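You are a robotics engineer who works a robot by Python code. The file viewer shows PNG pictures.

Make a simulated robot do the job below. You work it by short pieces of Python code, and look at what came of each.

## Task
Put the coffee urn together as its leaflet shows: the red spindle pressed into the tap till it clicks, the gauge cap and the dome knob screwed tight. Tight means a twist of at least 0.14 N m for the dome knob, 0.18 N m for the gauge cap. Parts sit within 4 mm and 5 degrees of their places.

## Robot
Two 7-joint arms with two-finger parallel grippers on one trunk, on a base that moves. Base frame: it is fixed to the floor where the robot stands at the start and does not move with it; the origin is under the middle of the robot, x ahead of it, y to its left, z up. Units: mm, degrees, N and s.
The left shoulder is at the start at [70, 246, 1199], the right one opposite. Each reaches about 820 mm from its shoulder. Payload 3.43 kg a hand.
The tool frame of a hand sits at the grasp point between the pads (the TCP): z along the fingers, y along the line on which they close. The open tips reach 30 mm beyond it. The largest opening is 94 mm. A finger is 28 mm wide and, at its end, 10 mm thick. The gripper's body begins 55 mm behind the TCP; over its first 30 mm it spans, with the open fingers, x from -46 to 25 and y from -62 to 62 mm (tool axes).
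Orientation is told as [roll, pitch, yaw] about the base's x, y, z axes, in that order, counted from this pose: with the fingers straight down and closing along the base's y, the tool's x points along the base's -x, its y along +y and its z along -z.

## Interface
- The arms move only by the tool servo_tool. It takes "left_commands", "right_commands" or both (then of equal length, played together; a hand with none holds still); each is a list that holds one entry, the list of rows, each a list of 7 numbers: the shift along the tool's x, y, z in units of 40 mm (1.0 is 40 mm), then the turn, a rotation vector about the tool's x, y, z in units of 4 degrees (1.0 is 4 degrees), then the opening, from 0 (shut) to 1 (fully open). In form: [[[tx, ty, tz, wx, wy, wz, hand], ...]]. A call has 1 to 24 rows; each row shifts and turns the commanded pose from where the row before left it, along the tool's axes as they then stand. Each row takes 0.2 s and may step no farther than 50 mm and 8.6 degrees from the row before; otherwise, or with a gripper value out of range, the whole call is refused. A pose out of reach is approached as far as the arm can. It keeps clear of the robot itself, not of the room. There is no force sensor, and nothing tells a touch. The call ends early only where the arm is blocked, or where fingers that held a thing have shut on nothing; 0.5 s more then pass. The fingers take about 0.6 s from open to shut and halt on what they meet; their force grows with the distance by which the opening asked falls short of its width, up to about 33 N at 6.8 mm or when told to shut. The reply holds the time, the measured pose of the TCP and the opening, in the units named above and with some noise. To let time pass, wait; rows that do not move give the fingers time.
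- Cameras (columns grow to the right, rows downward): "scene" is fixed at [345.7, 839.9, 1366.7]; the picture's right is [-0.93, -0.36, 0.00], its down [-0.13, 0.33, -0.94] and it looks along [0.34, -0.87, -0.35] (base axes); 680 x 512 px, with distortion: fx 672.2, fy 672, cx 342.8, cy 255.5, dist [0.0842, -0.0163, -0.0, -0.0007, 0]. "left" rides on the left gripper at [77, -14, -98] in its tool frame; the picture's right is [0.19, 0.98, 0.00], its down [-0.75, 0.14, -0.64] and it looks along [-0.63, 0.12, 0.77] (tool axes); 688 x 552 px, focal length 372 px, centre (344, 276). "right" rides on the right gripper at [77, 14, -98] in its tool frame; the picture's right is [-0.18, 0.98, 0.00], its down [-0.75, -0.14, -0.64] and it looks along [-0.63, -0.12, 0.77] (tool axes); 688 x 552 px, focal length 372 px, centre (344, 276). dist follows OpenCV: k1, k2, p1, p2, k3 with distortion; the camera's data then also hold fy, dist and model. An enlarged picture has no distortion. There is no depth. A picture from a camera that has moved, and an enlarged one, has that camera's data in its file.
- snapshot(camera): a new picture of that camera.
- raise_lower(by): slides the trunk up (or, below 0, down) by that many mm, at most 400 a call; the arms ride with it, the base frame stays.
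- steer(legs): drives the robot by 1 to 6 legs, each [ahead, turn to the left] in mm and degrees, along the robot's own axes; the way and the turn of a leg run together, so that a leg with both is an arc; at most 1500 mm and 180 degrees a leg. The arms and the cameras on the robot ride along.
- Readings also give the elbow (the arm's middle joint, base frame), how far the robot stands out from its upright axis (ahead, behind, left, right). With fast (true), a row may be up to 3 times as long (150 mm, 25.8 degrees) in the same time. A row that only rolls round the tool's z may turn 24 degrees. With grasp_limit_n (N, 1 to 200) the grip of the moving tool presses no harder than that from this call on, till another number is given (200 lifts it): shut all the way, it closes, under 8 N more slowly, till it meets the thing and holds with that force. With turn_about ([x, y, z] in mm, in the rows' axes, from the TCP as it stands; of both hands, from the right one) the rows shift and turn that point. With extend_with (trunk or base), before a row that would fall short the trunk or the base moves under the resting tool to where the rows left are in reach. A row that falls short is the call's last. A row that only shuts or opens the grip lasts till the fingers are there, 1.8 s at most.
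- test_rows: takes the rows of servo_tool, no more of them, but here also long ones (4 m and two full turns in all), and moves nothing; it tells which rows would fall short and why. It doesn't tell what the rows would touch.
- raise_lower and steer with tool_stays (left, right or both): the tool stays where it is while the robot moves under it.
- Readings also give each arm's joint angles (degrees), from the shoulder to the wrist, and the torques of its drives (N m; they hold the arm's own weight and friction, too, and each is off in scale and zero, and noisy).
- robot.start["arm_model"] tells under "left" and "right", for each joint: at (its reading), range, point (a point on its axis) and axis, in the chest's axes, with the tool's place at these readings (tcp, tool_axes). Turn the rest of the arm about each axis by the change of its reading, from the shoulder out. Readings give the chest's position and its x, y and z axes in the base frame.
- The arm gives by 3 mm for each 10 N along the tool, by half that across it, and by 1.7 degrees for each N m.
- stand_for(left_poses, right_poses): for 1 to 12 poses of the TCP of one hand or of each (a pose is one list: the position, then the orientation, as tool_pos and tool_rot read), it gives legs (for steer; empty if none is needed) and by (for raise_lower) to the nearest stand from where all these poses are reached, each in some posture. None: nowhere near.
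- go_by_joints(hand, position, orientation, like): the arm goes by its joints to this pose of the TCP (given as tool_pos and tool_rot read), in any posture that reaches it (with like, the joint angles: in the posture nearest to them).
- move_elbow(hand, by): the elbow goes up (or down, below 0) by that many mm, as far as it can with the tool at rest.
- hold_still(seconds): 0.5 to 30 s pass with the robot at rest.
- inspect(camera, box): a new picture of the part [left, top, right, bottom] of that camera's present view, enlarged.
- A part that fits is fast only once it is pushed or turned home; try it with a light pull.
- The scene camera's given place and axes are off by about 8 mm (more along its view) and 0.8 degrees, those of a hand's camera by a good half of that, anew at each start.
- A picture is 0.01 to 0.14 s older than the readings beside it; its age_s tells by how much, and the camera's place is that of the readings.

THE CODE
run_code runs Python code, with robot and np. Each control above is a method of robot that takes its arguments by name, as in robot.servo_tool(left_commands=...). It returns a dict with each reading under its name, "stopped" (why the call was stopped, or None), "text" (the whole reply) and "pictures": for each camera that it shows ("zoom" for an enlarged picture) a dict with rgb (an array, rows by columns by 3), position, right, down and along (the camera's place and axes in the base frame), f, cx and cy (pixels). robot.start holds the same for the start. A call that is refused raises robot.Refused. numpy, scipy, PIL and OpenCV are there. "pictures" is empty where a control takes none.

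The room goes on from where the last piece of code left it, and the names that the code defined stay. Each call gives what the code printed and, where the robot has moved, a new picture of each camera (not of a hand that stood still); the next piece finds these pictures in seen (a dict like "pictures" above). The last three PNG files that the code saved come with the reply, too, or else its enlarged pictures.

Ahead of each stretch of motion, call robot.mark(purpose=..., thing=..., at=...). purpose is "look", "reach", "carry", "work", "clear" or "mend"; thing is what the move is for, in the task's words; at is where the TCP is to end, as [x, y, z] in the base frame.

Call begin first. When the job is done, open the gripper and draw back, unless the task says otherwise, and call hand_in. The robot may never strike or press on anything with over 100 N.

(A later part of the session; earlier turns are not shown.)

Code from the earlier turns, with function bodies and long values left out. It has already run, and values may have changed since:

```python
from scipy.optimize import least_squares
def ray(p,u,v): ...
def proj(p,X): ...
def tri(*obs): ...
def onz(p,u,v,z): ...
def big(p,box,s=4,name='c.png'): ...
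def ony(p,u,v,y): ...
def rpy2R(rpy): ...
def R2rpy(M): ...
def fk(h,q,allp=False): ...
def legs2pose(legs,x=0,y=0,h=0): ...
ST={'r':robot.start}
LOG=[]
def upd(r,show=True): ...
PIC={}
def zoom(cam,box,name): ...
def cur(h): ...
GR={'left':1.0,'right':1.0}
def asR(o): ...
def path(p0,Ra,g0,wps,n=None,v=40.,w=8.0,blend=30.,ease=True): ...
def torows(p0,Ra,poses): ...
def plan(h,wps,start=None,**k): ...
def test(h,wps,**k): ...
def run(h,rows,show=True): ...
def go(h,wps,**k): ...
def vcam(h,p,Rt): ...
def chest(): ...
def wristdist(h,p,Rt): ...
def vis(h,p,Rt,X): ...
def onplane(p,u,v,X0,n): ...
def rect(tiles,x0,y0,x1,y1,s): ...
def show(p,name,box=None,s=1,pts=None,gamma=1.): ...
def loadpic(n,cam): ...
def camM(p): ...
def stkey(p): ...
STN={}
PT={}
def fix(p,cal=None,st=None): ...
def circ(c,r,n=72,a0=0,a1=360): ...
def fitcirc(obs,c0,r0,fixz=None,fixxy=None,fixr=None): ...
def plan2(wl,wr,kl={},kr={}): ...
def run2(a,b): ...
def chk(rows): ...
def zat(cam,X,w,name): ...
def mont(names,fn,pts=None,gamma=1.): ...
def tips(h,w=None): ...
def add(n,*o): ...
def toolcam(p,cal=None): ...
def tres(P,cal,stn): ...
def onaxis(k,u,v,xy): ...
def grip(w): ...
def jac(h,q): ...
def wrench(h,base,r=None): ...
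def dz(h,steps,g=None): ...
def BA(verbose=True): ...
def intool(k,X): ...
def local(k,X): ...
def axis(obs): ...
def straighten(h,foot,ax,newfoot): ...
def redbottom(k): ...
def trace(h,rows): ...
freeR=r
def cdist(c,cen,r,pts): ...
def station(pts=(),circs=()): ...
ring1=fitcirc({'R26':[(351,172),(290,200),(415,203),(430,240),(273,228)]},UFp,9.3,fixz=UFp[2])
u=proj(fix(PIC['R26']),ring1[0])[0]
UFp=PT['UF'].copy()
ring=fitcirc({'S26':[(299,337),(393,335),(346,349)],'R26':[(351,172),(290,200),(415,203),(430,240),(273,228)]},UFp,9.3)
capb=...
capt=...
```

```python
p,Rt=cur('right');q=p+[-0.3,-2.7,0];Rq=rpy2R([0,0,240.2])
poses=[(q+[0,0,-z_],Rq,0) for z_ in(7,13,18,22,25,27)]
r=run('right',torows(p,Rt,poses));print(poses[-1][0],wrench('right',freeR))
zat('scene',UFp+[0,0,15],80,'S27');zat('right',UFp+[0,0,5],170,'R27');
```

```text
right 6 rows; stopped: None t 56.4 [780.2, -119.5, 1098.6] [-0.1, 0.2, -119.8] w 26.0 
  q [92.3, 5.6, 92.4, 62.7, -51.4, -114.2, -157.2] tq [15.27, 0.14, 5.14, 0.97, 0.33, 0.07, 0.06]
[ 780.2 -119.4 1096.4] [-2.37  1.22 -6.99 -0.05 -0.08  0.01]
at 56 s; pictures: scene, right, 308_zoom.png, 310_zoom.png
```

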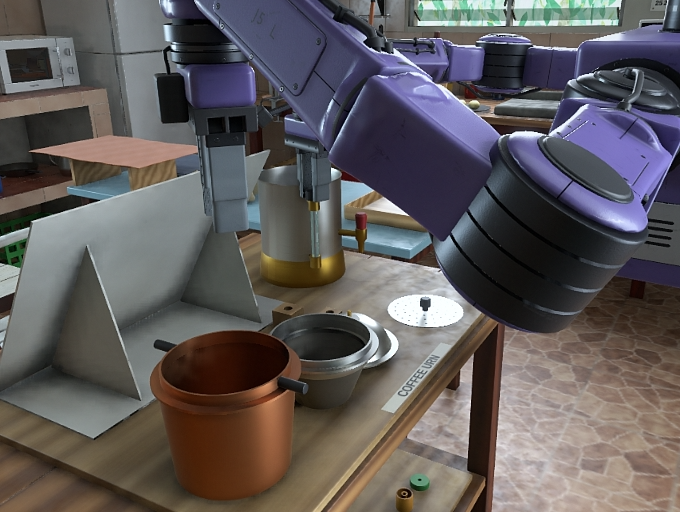

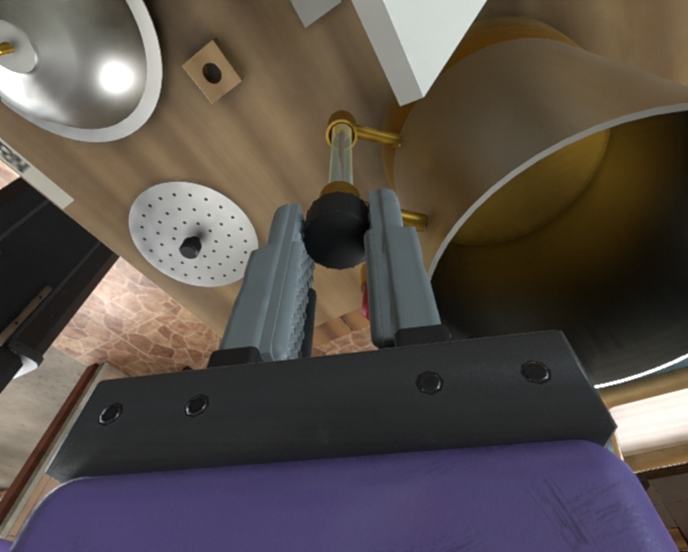

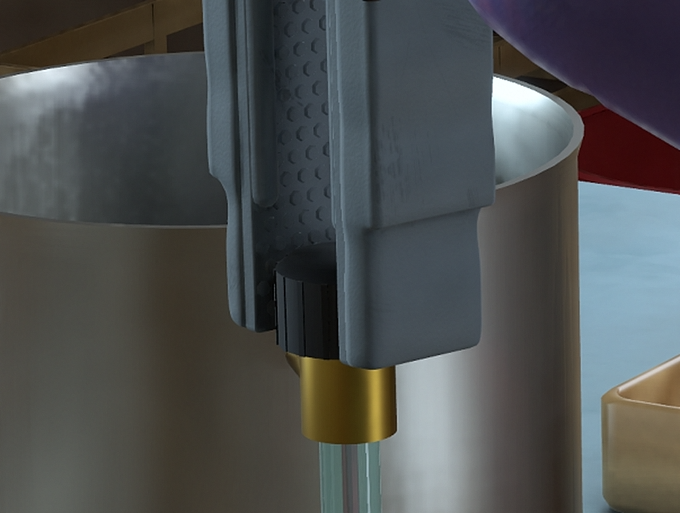

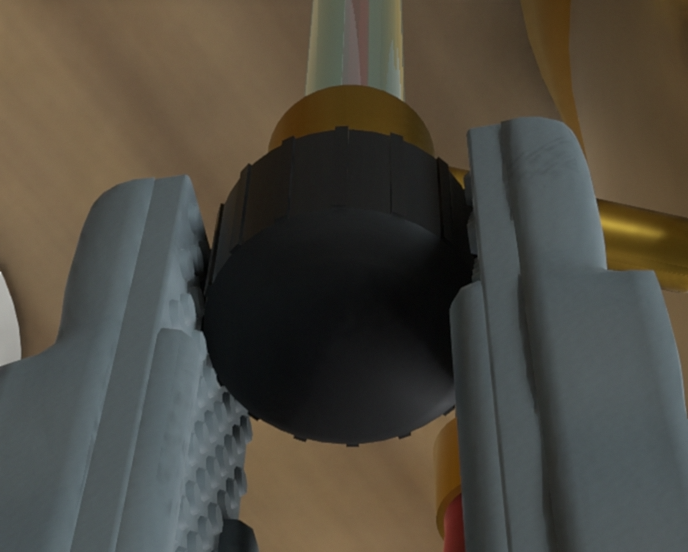

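```python
def roll(h,angs,about,**kw):
    ST['kw']=dict(turn_about=list(about),**kw);return run(h,[[0,0,0,0,0,a/4.,GR[h]] for a in angs])
robot.mark(purpose='work',thing='gauge cap',at=r['right_tool_pos'])
r=roll('right',[8,16]+[20]*10+[16],[1.2,0.2,0],grasp_limit_n=17);print(wrench('right',freeR))
zat('scene',UFp+[0,0,15],80,'S28');zat('right',UFp+[0,0,5],170,'R28');
```

```text
right 13 rows; stopped: None t 59.4 [781.6, -118.8, 1098.2] [0.0, -0.3, 0.4] w 26.0 
  q [119.0, -5.0, 46.8, 62.1, -16.4, -83.3, 58.3] tq [17.37, 3.12, 3.02, -4.08, 0.07, -0.63, 0.15]
[ 4.69 -7.81  0.09  0.81  0.95 -0.17]
at 59 s; pictures: scene, right, 313_zoom.png, 315_zoom.png
```

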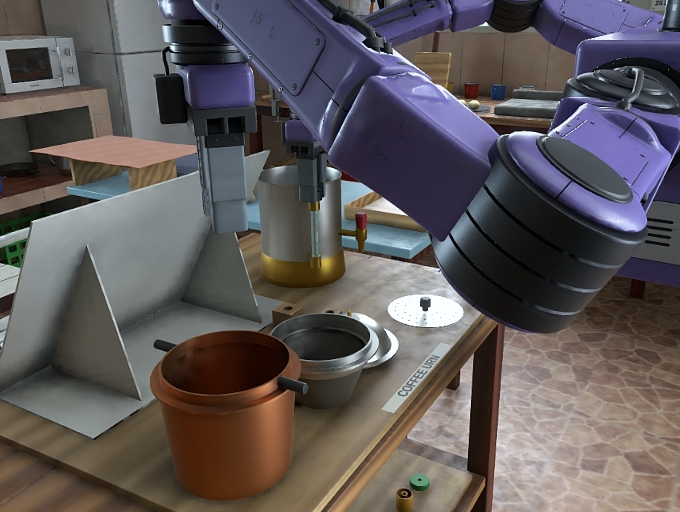

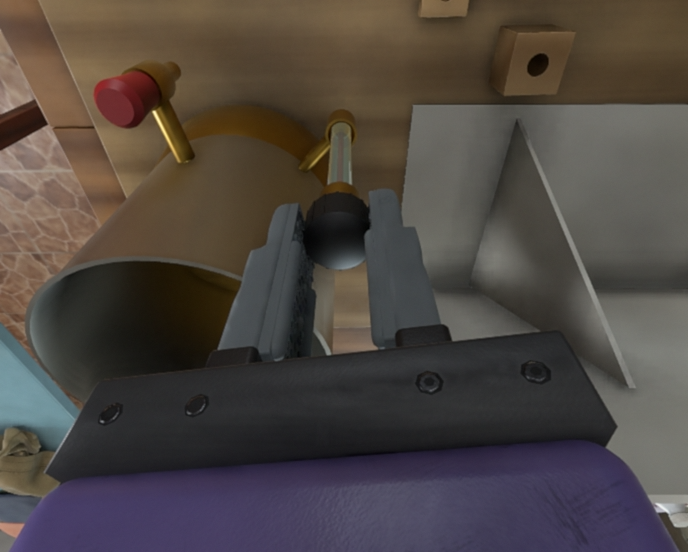

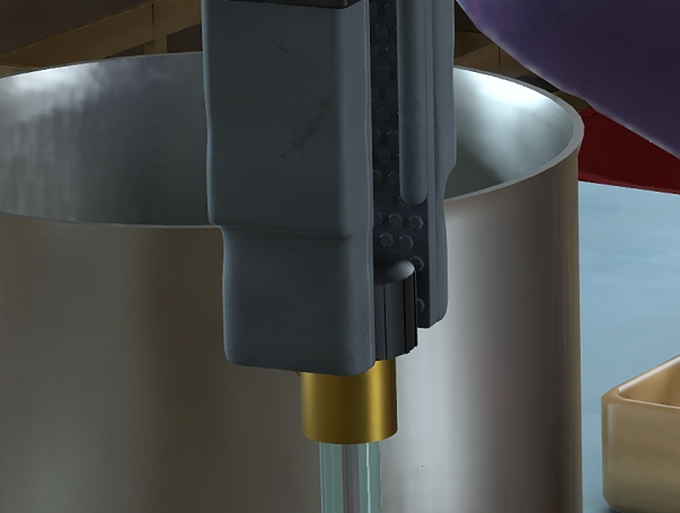

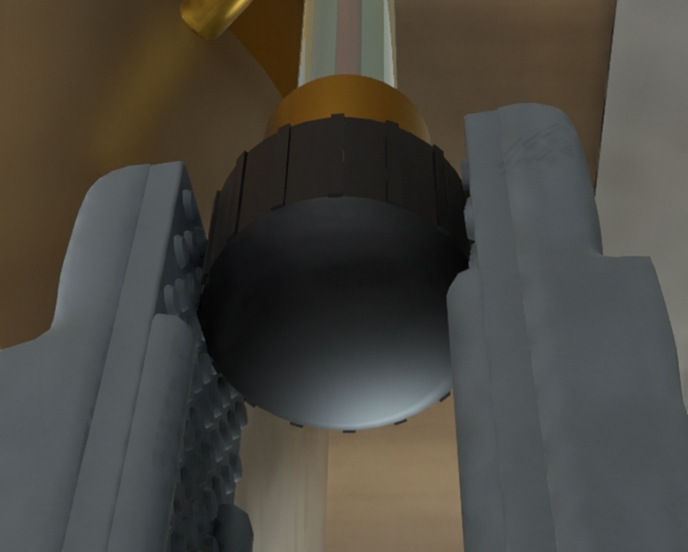

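```python
def rollp(h,angs,about,push=0.,**kw):
    ST['kw']=dict(turn_about=list(about),**kw);rows=[[0,0,0,0,0,a/4.,GR[h]] for a in angs];rows[0][2]=push/40.;return run(h,rows)
r=rollp('right',[8,18,18,10],[1.2,0.2,0],0.6);zat('right',UFp+[0,0,5],170,'R29')
if r['right_joint torques'][6]<0.27:
    r=rollp('right',[8,18,18,10],[1.2,0.2,0]);zat('right',UFp+[0,0,5],170,'R30')
zat('scene',UFp+[0,0,15],80,'S30');
```

```text
right 4 rows; stopped: None t 60.8 [782.3, -119.3, 1098.5] [0.3, -0.2, -53.9] w 26.0 
  q [123.6, -10.1, 36.8, 62.2, -4.9, -79.1, 105.4] tq [15.77, 2.92, 2.15, -4.04, 0.19, -0.19, 0.1]
right 4 rows; stopped: None t 62.0 [779.5, -120.5, 1096.9] [0.2, 0.3, -107.7] w 26.0 
  q [127.8, -16.0, 26.8, 63.0, 8.4, -75.9, 151.5] tq [16.27, 3.99, 0.88, -5.12, 0.04, -0.05, 0.12]
at 62 s; pictures: scene, right, 319_zoom.png, 322_zoom.png, 323_zoom.png
```

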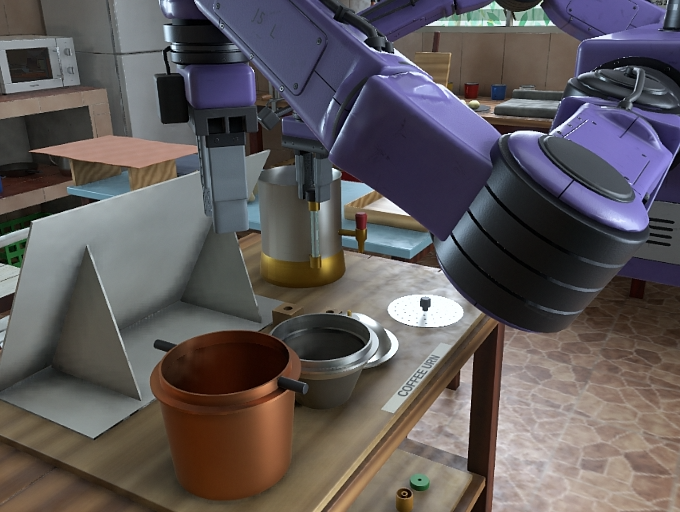

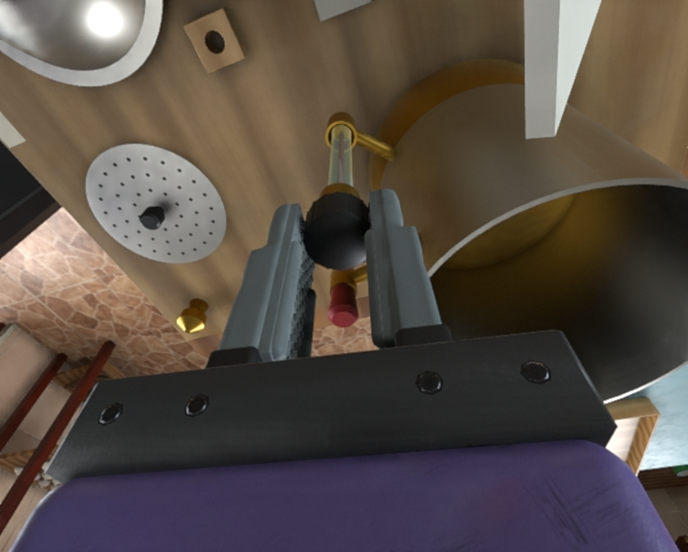

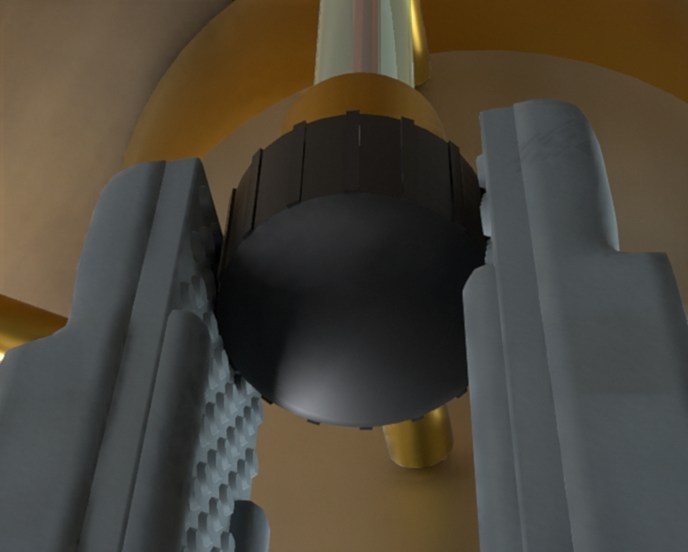

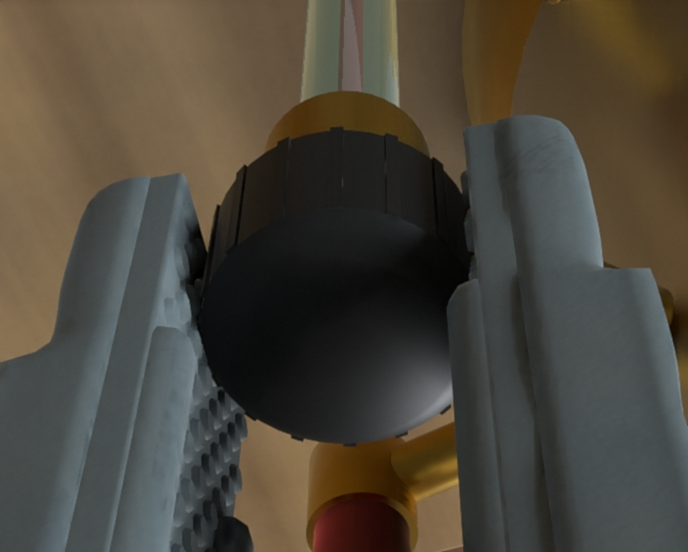

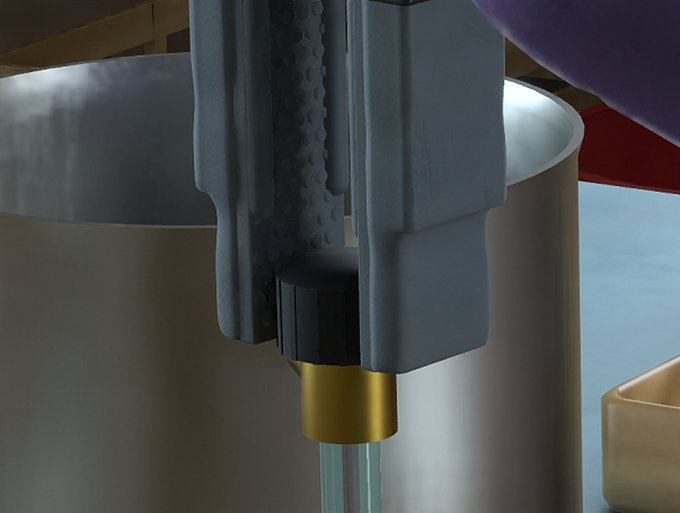

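```python
AB=[1.2,0.2,0]
ST['kw']=dict(turn_about=AB)
r=run('right',grip(35)+[[0,0,0,0,0,-a/4.,35/94] for a in [12]+[23.5]*13+[16,8]]+grip(0))
print(wrench('right',freeR));zat('right',UFp+[0,0,5],170,'R31')
tot=0
for k in range(2):
    r=rollp('right',[8,18,20,20,14,5],AB,0.4);tot+=85;zat('right',UFp+[0,0,5],170,'R32_%d'%k)
    if r['right_joint torques'][6]>0.24: break
print(tot);zat('scene',UFp+[0,0,15],80,'S32');
```

```text
right 18 rows; stopped: None t 67.3 [781.4, -118.2, 1095.1] [-0.1, -0.1, -126.1] w 25.8 
  q [92.8, 5.4, 90.7, 62.5, -51.1, -112.6, -151.8] tq [20.34, 1.05, 6.79, -0.5, -0.43, -0.28, 0.12]
[ 0.95 -0.74  0.41 -0.19 -0.06 -0.05]
right 6 rows; stopped: None t 68.9 [779.6, -117.6, 1095.1] [0.1, -0.2, 149.0] w 25.8 
  q [102.1, 4.1, 75.9, 62.4, -41.4, -101.6, -73.6] tq [21.58, 3.12, 6.29, -3.75, -0.64, -0.47, 0.1]
right 6 rows; stopped: None t 70.6 [782.2, -116.9, 1094.3] [0.3, -0.2, 63.9] w 25.8 
  q [111.5, 0.1, 59.7, 61.8, -28.7, -90.7, 2.6] tq [20.0, 3.61, 4.19, -4.95, -0.56, -0.88, 0.14]
170
at 71 s; pictures: scene, right, 330_zoom.png, 333_zoom.png, 334_zoom.png
```

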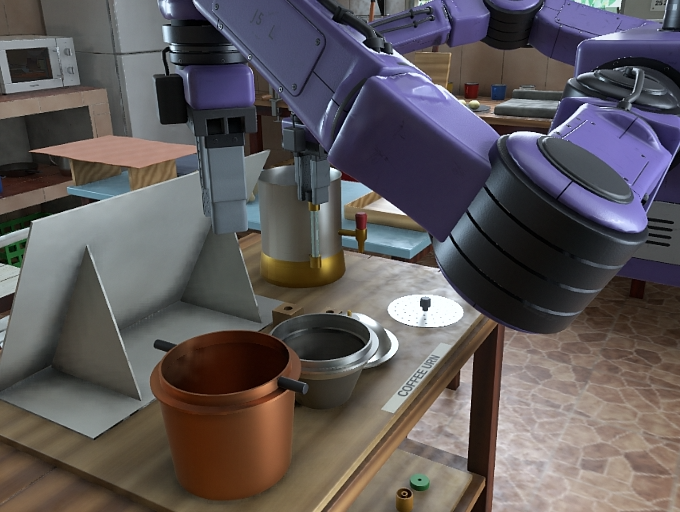

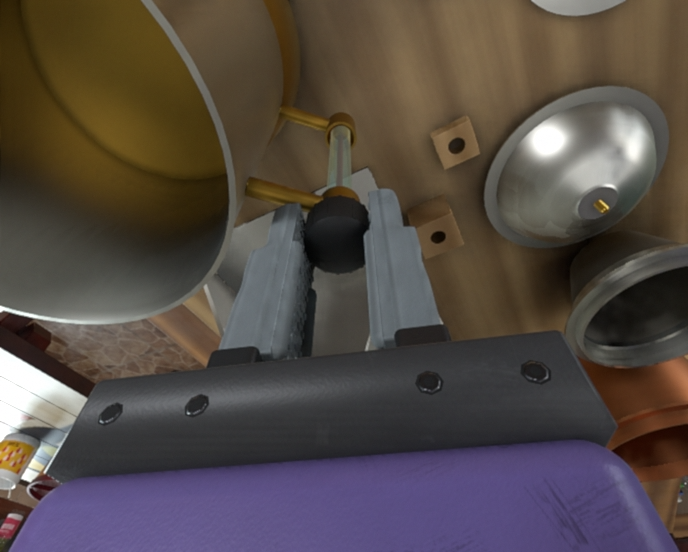

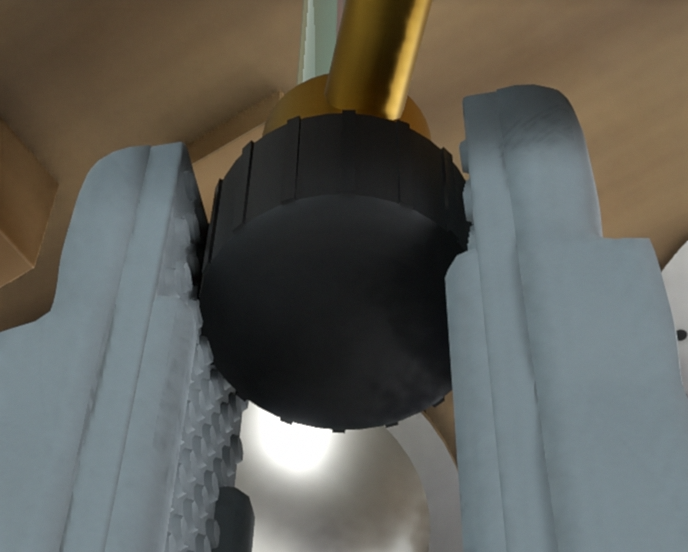

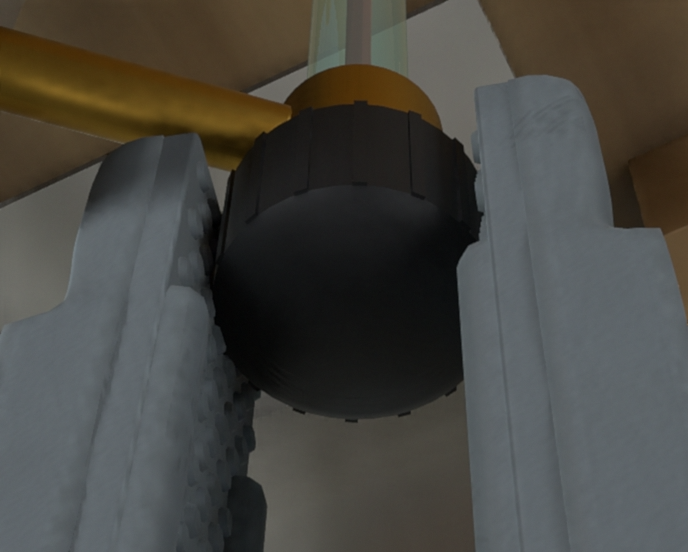

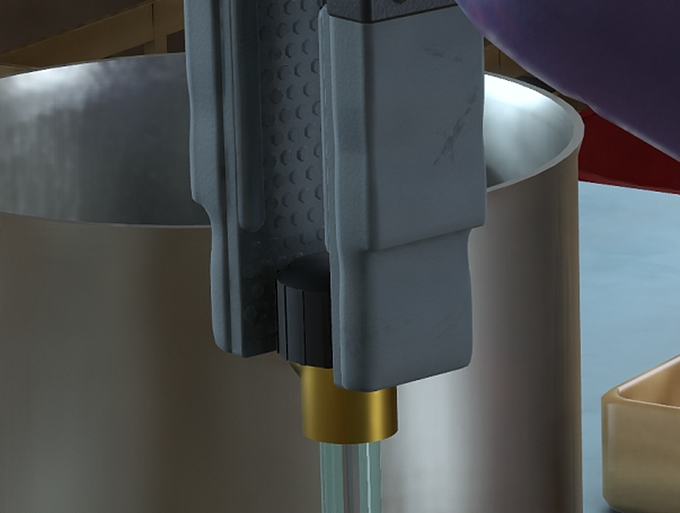

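```python
for k in range(3):
    r=rollp('right',[8,18,20,12],AB,0.);tot+=58;zat('right',UFp+[0,0,5],170,'R33_%d'%k)
    if r['right_joint torques'][6]>0.24: break
print(tot);zat('scene',UFp+[0,0,15],80,'S33');
```

```text
right 4 rows; stopped: None t 71.8 [782.4, -119.0, 1093.5] [0.2, -0.2, 6.0] w 25.8 
  q [117.5, -4.1, 48.7, 62.0, -18.4, -84.1, 53.7] tq [21.01, 4.32, 3.57, -6.07, -0.5, -0.54, 0.1]
right 4 rows; stopped: None t 73.0 [781.4, -120.5, 1094.5] [0.4, 0.1, -52.2] w 25.8 
  q [123.6, -10.0, 36.5, 62.7, -4.6, -78.4, 103.2] tq [19.72, 5.19, 1.51, -6.54, -0.41, -0.64, 0.13]
right 4 rows; stopped: None t 74.2 [780.6, -120.0, 1093.7] [0.1, 0.3, -110.2] w 25.8 
  q [127.8, -16.3, 26.3, 63.1, 8.8, -75.5, 153.5] tq [20.36, 6.03, 0.16, -7.65, -0.33, -0.14, 0.13]
344
at 74 s; pictures: scene, right, 341_zoom.png, 344_zoom.png, 345_zoom.png
```

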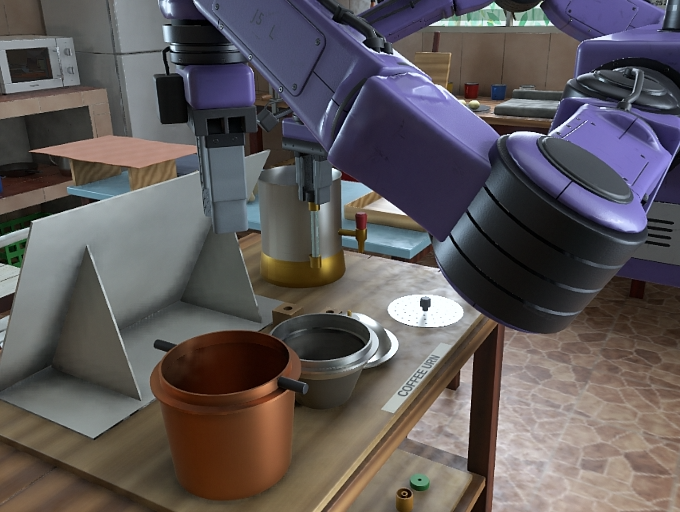

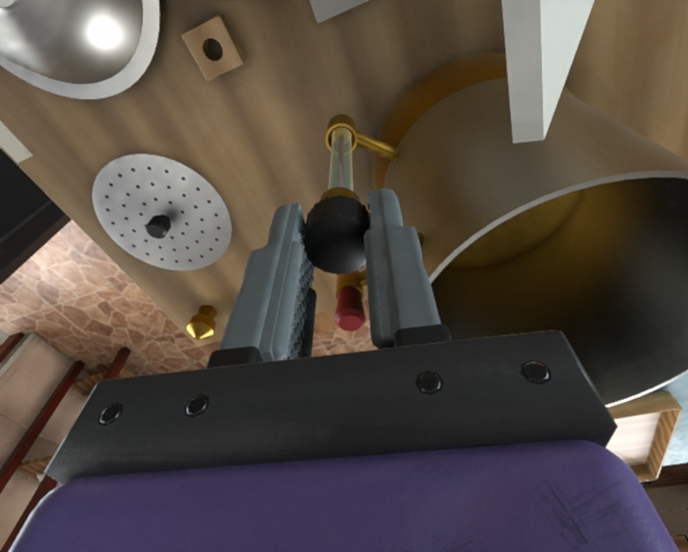

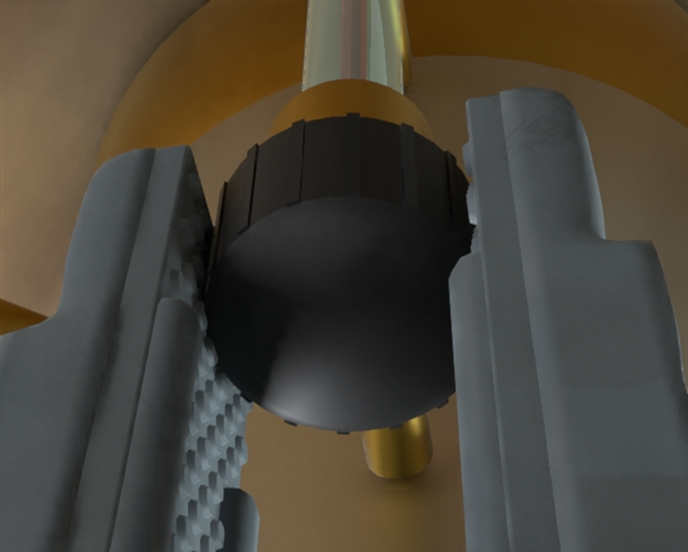

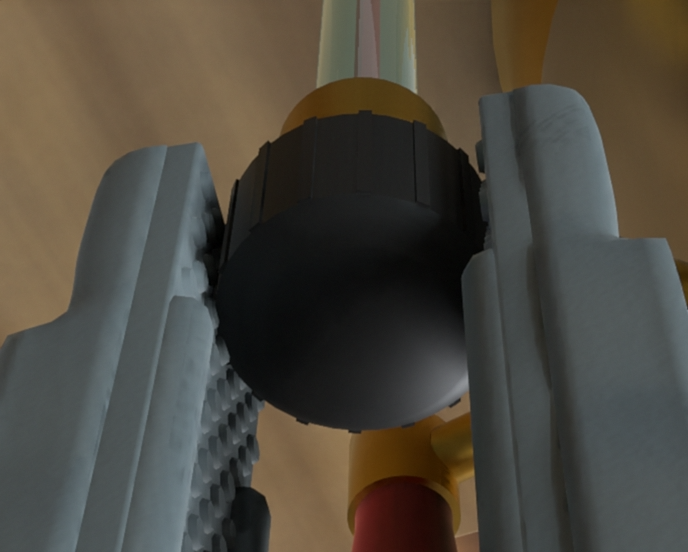

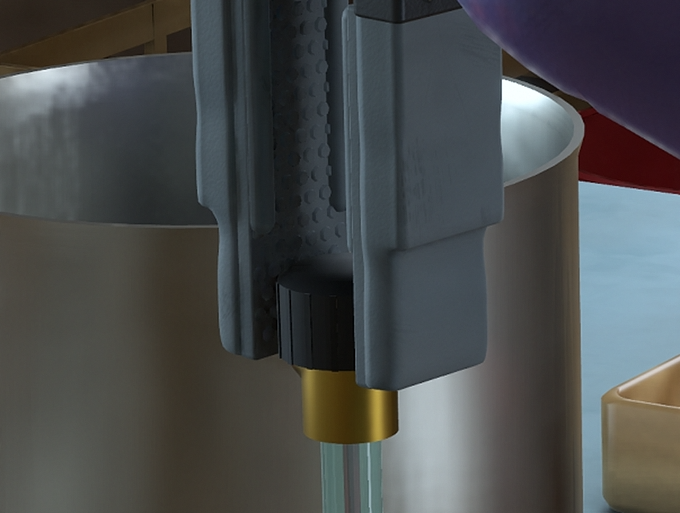

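```python
ST['kw']=dict(turn_about=AB)
r=run('right',grip(35)+[[0,0,-1.5/40,0,0,-2,35/94]]+[[0,0,0,0,0,-a/4.,35/94] for a in [23.5]*13+[18,8]]+grip(0))
zat('right',UFp+[0,0,5],170,'R34')
tot=0
for k in range(5):
    r=rollp('right',[8,18,20,14,7],AB,0.2);tot+=67;zat('right',UFp+[0,0,5],170,'R35_%d'%k)
    if r['right_joint torques'][6]>0.22: break
print(tot);zat('scene',UFp+[0,0,15],80,'S35');
```

```text
right 18 rows; stopped: None t 78.9 [779.6, -119.4, 1097.3] [-0.1, 0.3, -130.6] w 26.2 
  q [92.8, 5.9, 91.2, 63.1, -51.1, -112.7, -147.1] tq [19.6, 0.94, 7.27, -0.81, -0.39, -0.39, 0.0]
right 5 rows; stopped: None t 80.5 [779.6, -118.6, 1096.2] [-0.2, 0.1, 162.6] w 26.1 
  q [100.5, 4.8, 78.7, 62.9, -43.7, -103.2, -85.7] tq [20.85, 2.31, 6.29, -3.28, -0.65, -0.37, 0.13]
right 5 rows; stopped: None t 82.0 [780.5, -116.7, 1095.9] [-0.1, -0.3, 95.4] w 26.1 
  q [108.0, 2.2, 66.4, 62.3, -34.4, -94.6, -25.1] tq [20.73, 4.95, 4.88, -4.72, -0.88, -0.63, 0.12]
right 5 rows; stopped: None t 83.4 [783.4, -118.3, 1095.2] [0.3, -0.3, 28.2] w 26.1 
  q [115.0, -1.9, 53.7, 62.1, -23.3, -86.6, 34.4] tq [20.87, 4.35, 3.86, -5.67, -0.52, -0.69, 0.12]
right 5 rows; stopped: None t 84.7 [781.9, -119.9, 1095.2] [0.3, 0.1, -38.4] w 26.1 
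  q [121.8, -8.0, 40.3, 62.2, -9.0, -80.3, 92.2] tq [19.85, 4.46, 2.66, -6.5, -0.16, -0.53, 0.09]
right 5 rows; stopped: None t 86.2 [779.8, -118.9, 1095.4] [0.2, 0.3, -105.8] w 26.1 
  q [127.8, -16.3, 26.5, 62.9, 8.6, -75.7, 149.4] tq [18.51, 4.97, 1.1, -7.22, -0.08, 0.1, 0.14]
335
at 86 s; pictures: scene, right, 361_zoom.png, 364_zoom.png, 365_zoom.png
```

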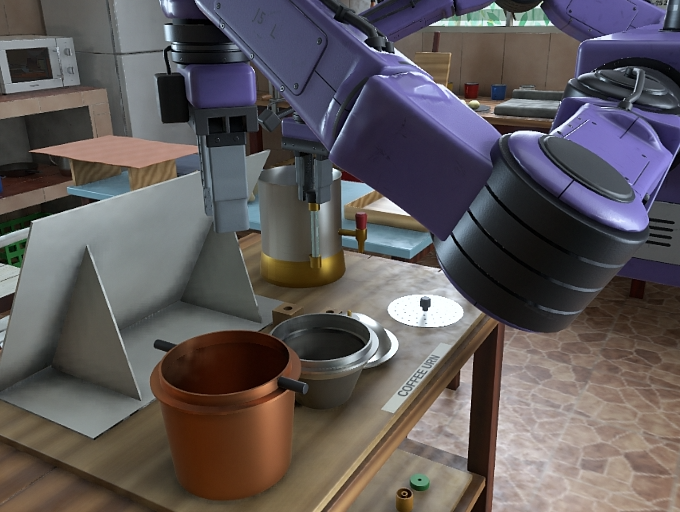

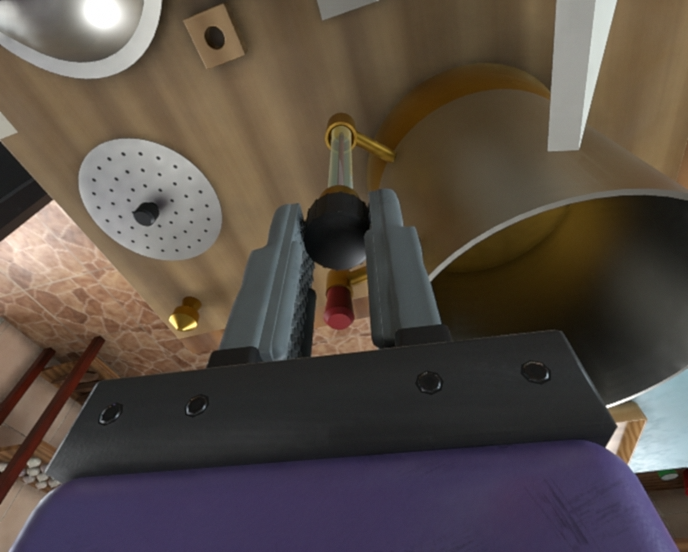

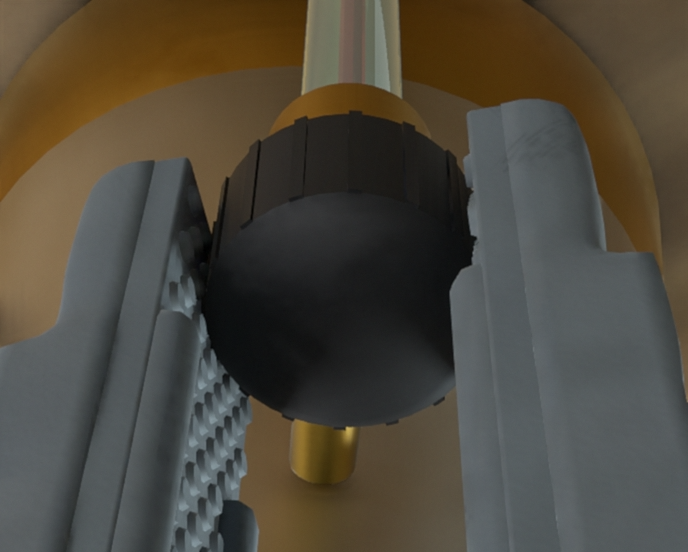

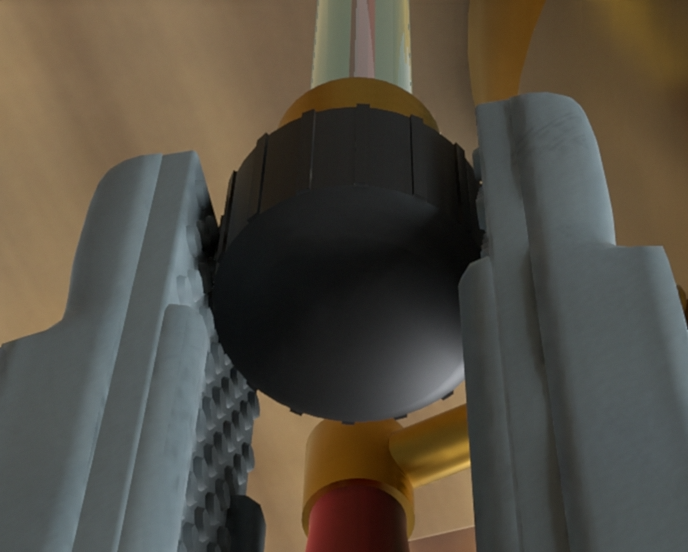

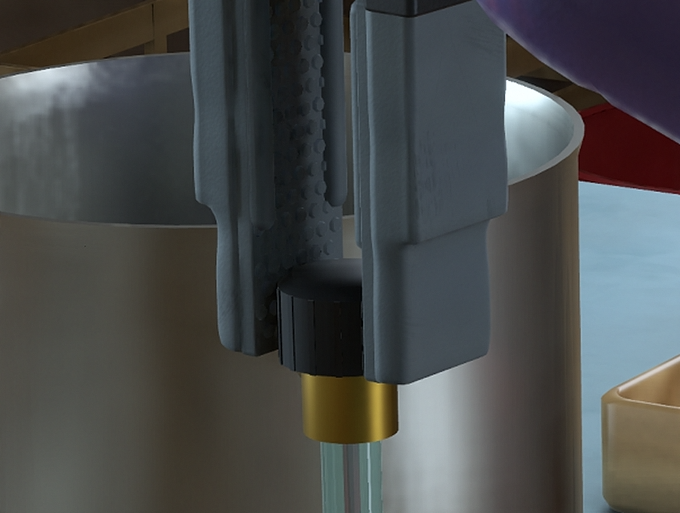

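```python
ST['kw']=dict(turn_about=AB)
r=run('right',grip(35)+[[0,0,0,0,0,-a/4.,35/94] for a in [10]+[23.5]*13+[16,8]]+grip(0))
zat('right',UFp+[0,0,5],170,'R36')
tot=0
for k in range(5):
    r=rollp('right',[8,18,20,14,7],AB,0.2);tot+=67;zat('right',UFp+[0,0,5],170,'R37_%d'%k)
    if r['right_joint torques'][6]>0.22: break
print(tot);zat('scene',UFp+[0,0,15],80,'S37');
```

```text
right 18 rows; stopped: None t 91.2 [779.4, -118.4, 1095.7] [0.0, 0.2, -126.2] w 26.3 
  q [92.2, 5.7, 91.8, 62.9, -51.8, -113.0, -151.4] tq [19.97, 1.35, 6.98, -0.05, -0.34, 0.0, 0.11]
right 5 rows; stopped: None t 92.7 [779.1, -118.4, 1095.1] [-0.1, 0.4, 166.8] w 26.3 
  q [100.0, 5.0, 79.4, 63.2, -44.4, -103.6, -89.5] tq [20.11, 1.95, 6.15, -2.21, -0.37, -0.35, 0.13]
right 5 rows; stopped: None t 94.1 [780.5, -117.9, 1094.8] [-0.2, -0.3, 99.8] w 26.3 
  q [106.9, 2.6, 67.9, 62.4, -36.0, -95.5, -28.6] tq [20.24, 3.73, 5.47, -3.73, -0.5, -0.4, 0.13]
right 5 rows; stopped: None t 95.5 [781.8, -117.8, 1094.8] [0.0, -0.2, 32.6] w 26.3 
  q [114.2, -1.5, 55.0, 62.1, -24.9, -87.5, 31.1] tq [19.43, 4.21, 3.72, -4.9, -0.51, -0.55, 0.12]
right 5 rows; stopped: None t 96.9 [781.9, -119.8, 1095.0] [0.1, -0.1, -34.4] w 26.3 
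  q [121.2, -7.4, 41.6, 62.3, -10.7, -80.9, 89.2] tq [20.34, 5.33, 2.11, -7.16, -0.56, -0.7, 0.12]
right 5 rows; stopped: None t 98.4 [779.7, -120.8, 1093.8] [0.1, 0.2, -101.3] w 26.3 
  q [127.2, -15.3, 27.9, 63.0, 6.6, -75.9, 145.9] tq [17.63, 5.33, 0.49, -6.62, -0.31, -0.7, 0.14]
335
at 98 s; pictures: scene, right, 381_zoom.png, 384_zoom.png, 385_zoom.png
```

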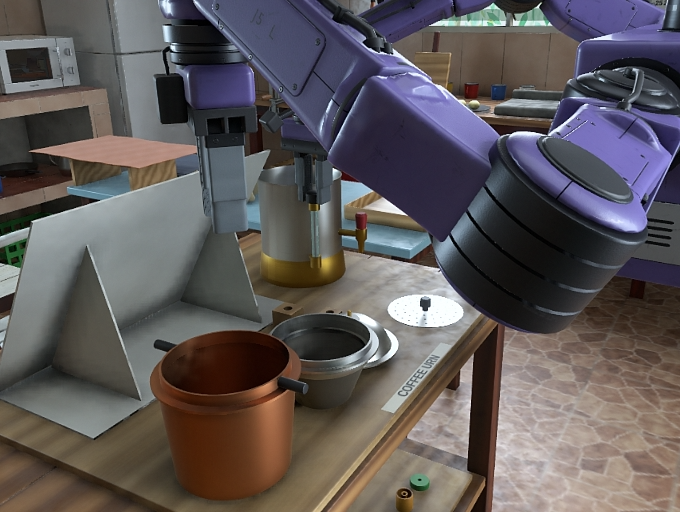

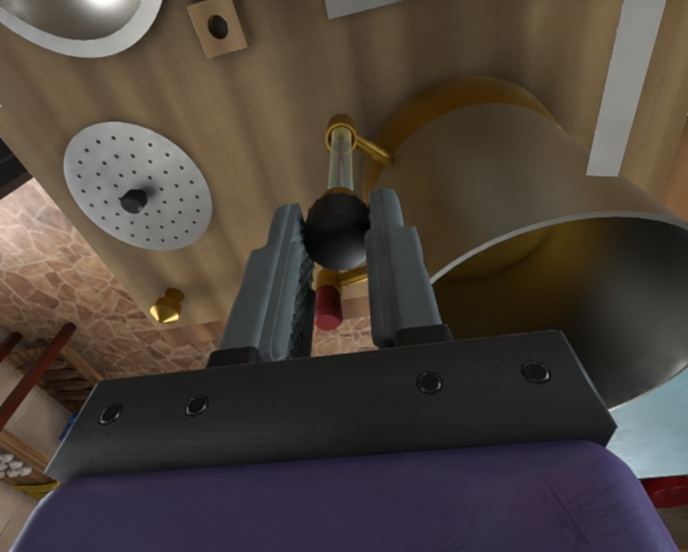

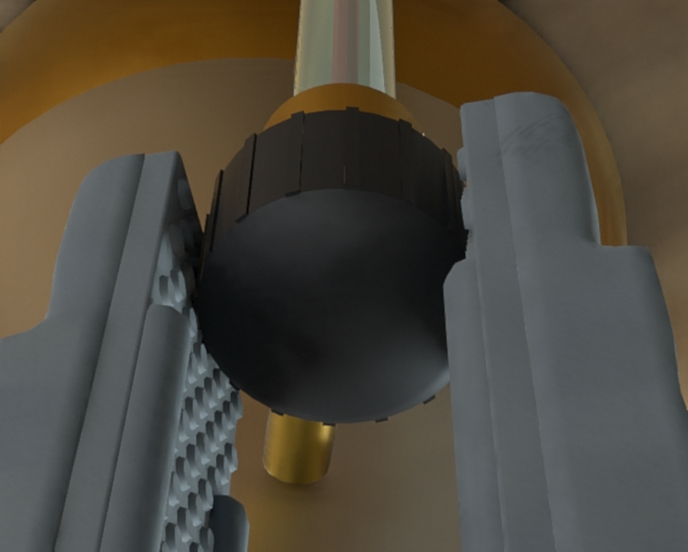

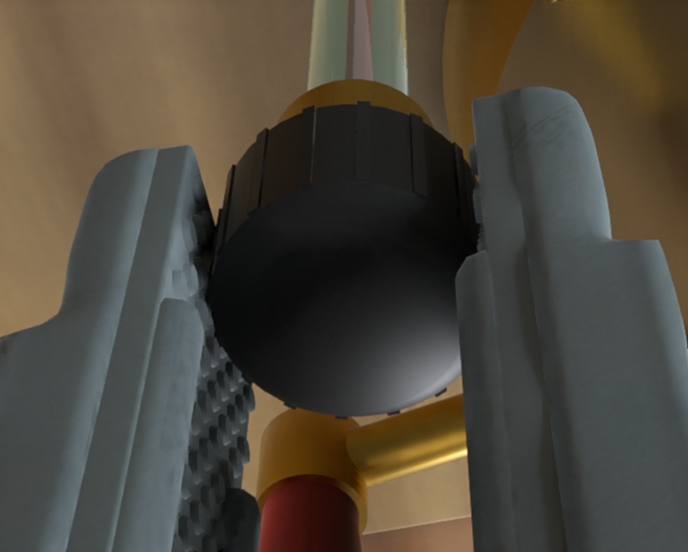

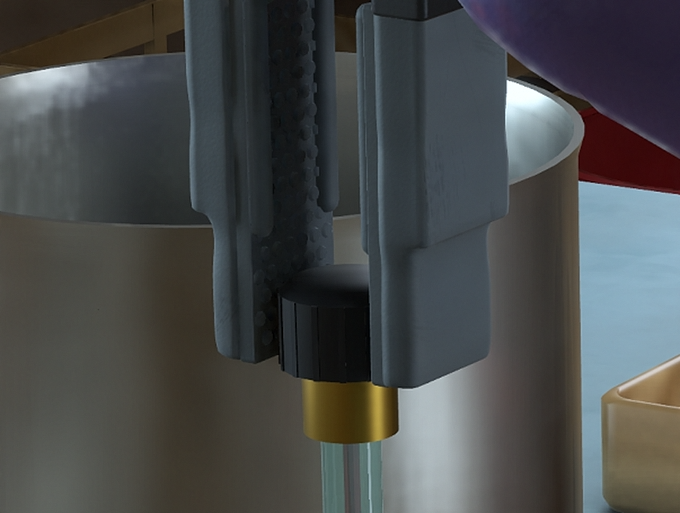

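```python
ST['kw']=dict(turn_about=AB)
r=run('right',grip(35)+[[0,0,0,0,0,-a/4.,35/94] for a in [10]+[23.5]*13+[14,7]]+grip(0))
zat('right',UFp+[0,0,5],170,'R38')
tot=0
for k in range(5):
    r=rollp('right',[8,18,20,14,7],AB,0.1);tot+=67;zat('right',UFp+[0,0,5],170,'R39_%d'%k)
    if r['right_joint torques'][6]>0.22: break
print(tot);zat('scene',UFp+[0,0,15],80,'S39');
```

```text
right 18 rows; stopped: None t 103.1 [780.2, -119.9, 1093.6] [-0.1, 0.0, -124.6] w 26.2 
  q [91.8, 5.6, 92.4, 62.8, -52.0, -113.9, -152.5] tq [20.4, 1.81, 6.88, -0.24, -0.36, -0.19, 0.12]
right 5 rows; stopped: None t 104.6 [779.1, -118.8, 1095.3] [0.0, -0.1, 168.4] w 26.1 
  q [98.6, 5.0, 81.4, 62.6, -45.4, -105.4, -90.3] tq [20.59, 2.88, 6.57, -2.91, -0.87, -0.24, 0.14]
right 5 rows; stopped: None t 106.1 [782.8, -120.0, 1092.9] [-0.1, 0.1, 101.6] w 26.1 
  q [106.5, 2.7, 68.5, 62.3, -36.5, -96.2, -30.0] tq [20.96, 2.57, 6.83, -3.44, 0.06, 0.32, 0.34]
134
at 106 s; pictures: scene, right, 392_zoom.png, 395_zoom.png, 396_zoom.png
```

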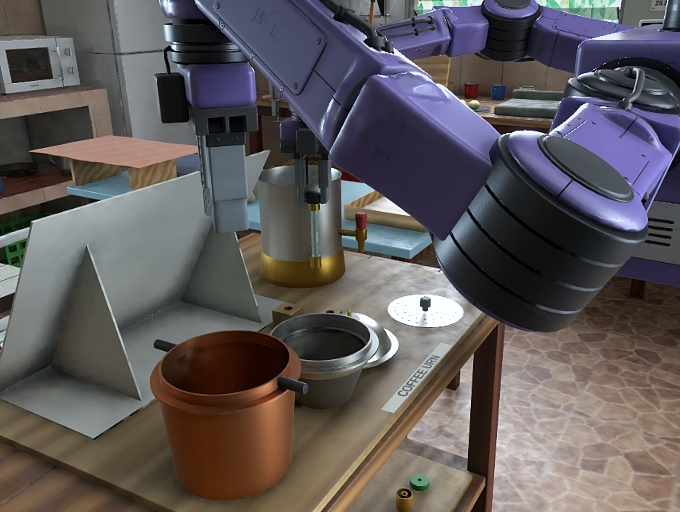

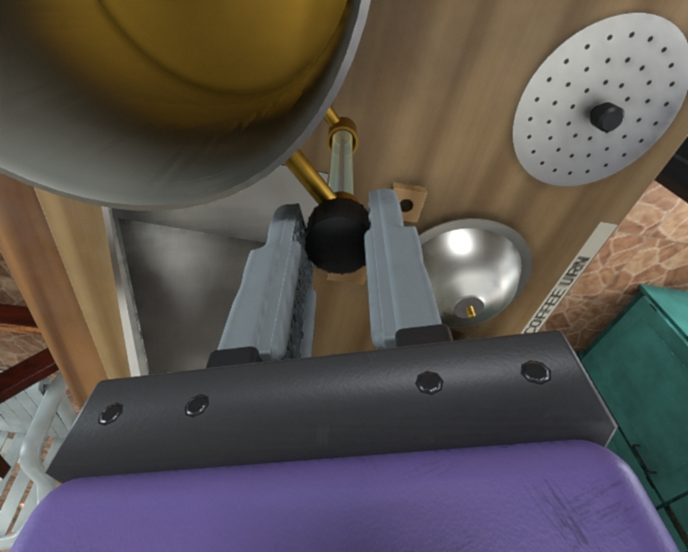

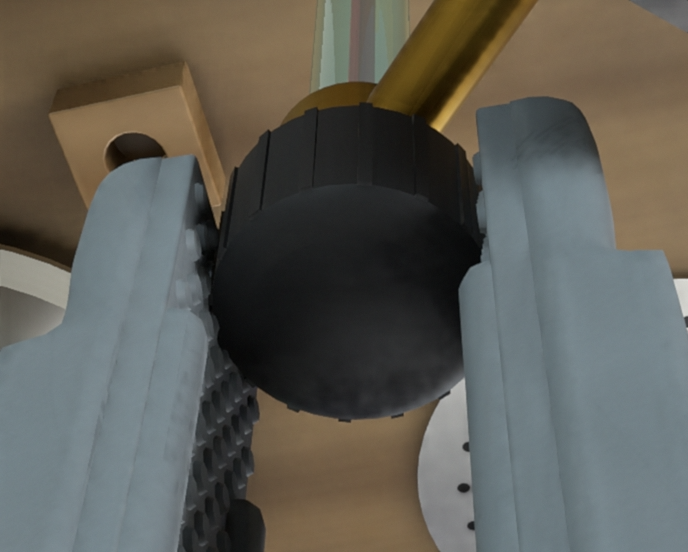

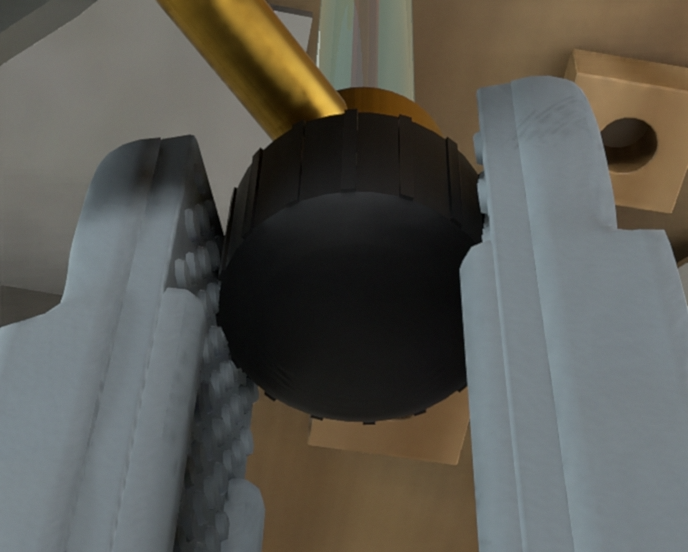

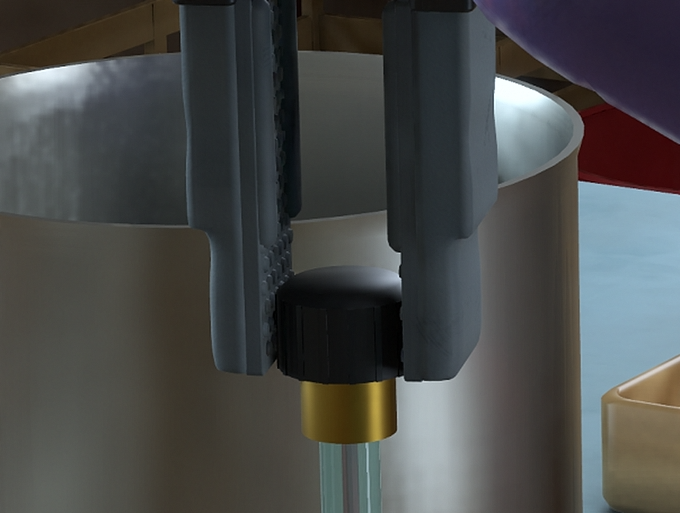

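```python
r=rollp('right',[4,4],AB,-1.2,grasp_limit_n=25)
zat('right',UFp+[0,0,5],170,'R40');zat('scene',UFp+[0,0,15],80,'S40');
print([x['right_joint torques'][6] for x in LOG if x['right_gripper_width']>30 or x['clock']<55])
```

```text
right 2 rows; stopped: None t 106.9 [782.8, -119.9, 1093.0] [0.0, 0.1, 93.5] w 25.9 
  q [107.6, 2.1, 66.5, 62.1, -34.8, -95.1, -23.0] tq [21.38, 2.18, 6.81, -3.95, -0.08, 0.35, 0.38]
[0.1, 0.04, 0.08, 0.08, 0.13, 0.13, 0.09, 0.08, 0.06, 0.08, 0.05, 0.11, 0.11, 0.12, 0.06, 0.05, 0.05, 0.1, 0.1, 0.08, 0.07, 0.06, 0.07, 0.07, 0.09, 0.12, 0.12, 0.06, 0.07, 0.08, 0.07, 0.03, 0.1, 0.07, 0.09, 0.06, 0.06]
at 107 s; pictures: scene, right, 400_zoom.png, 401_zoom.png
```

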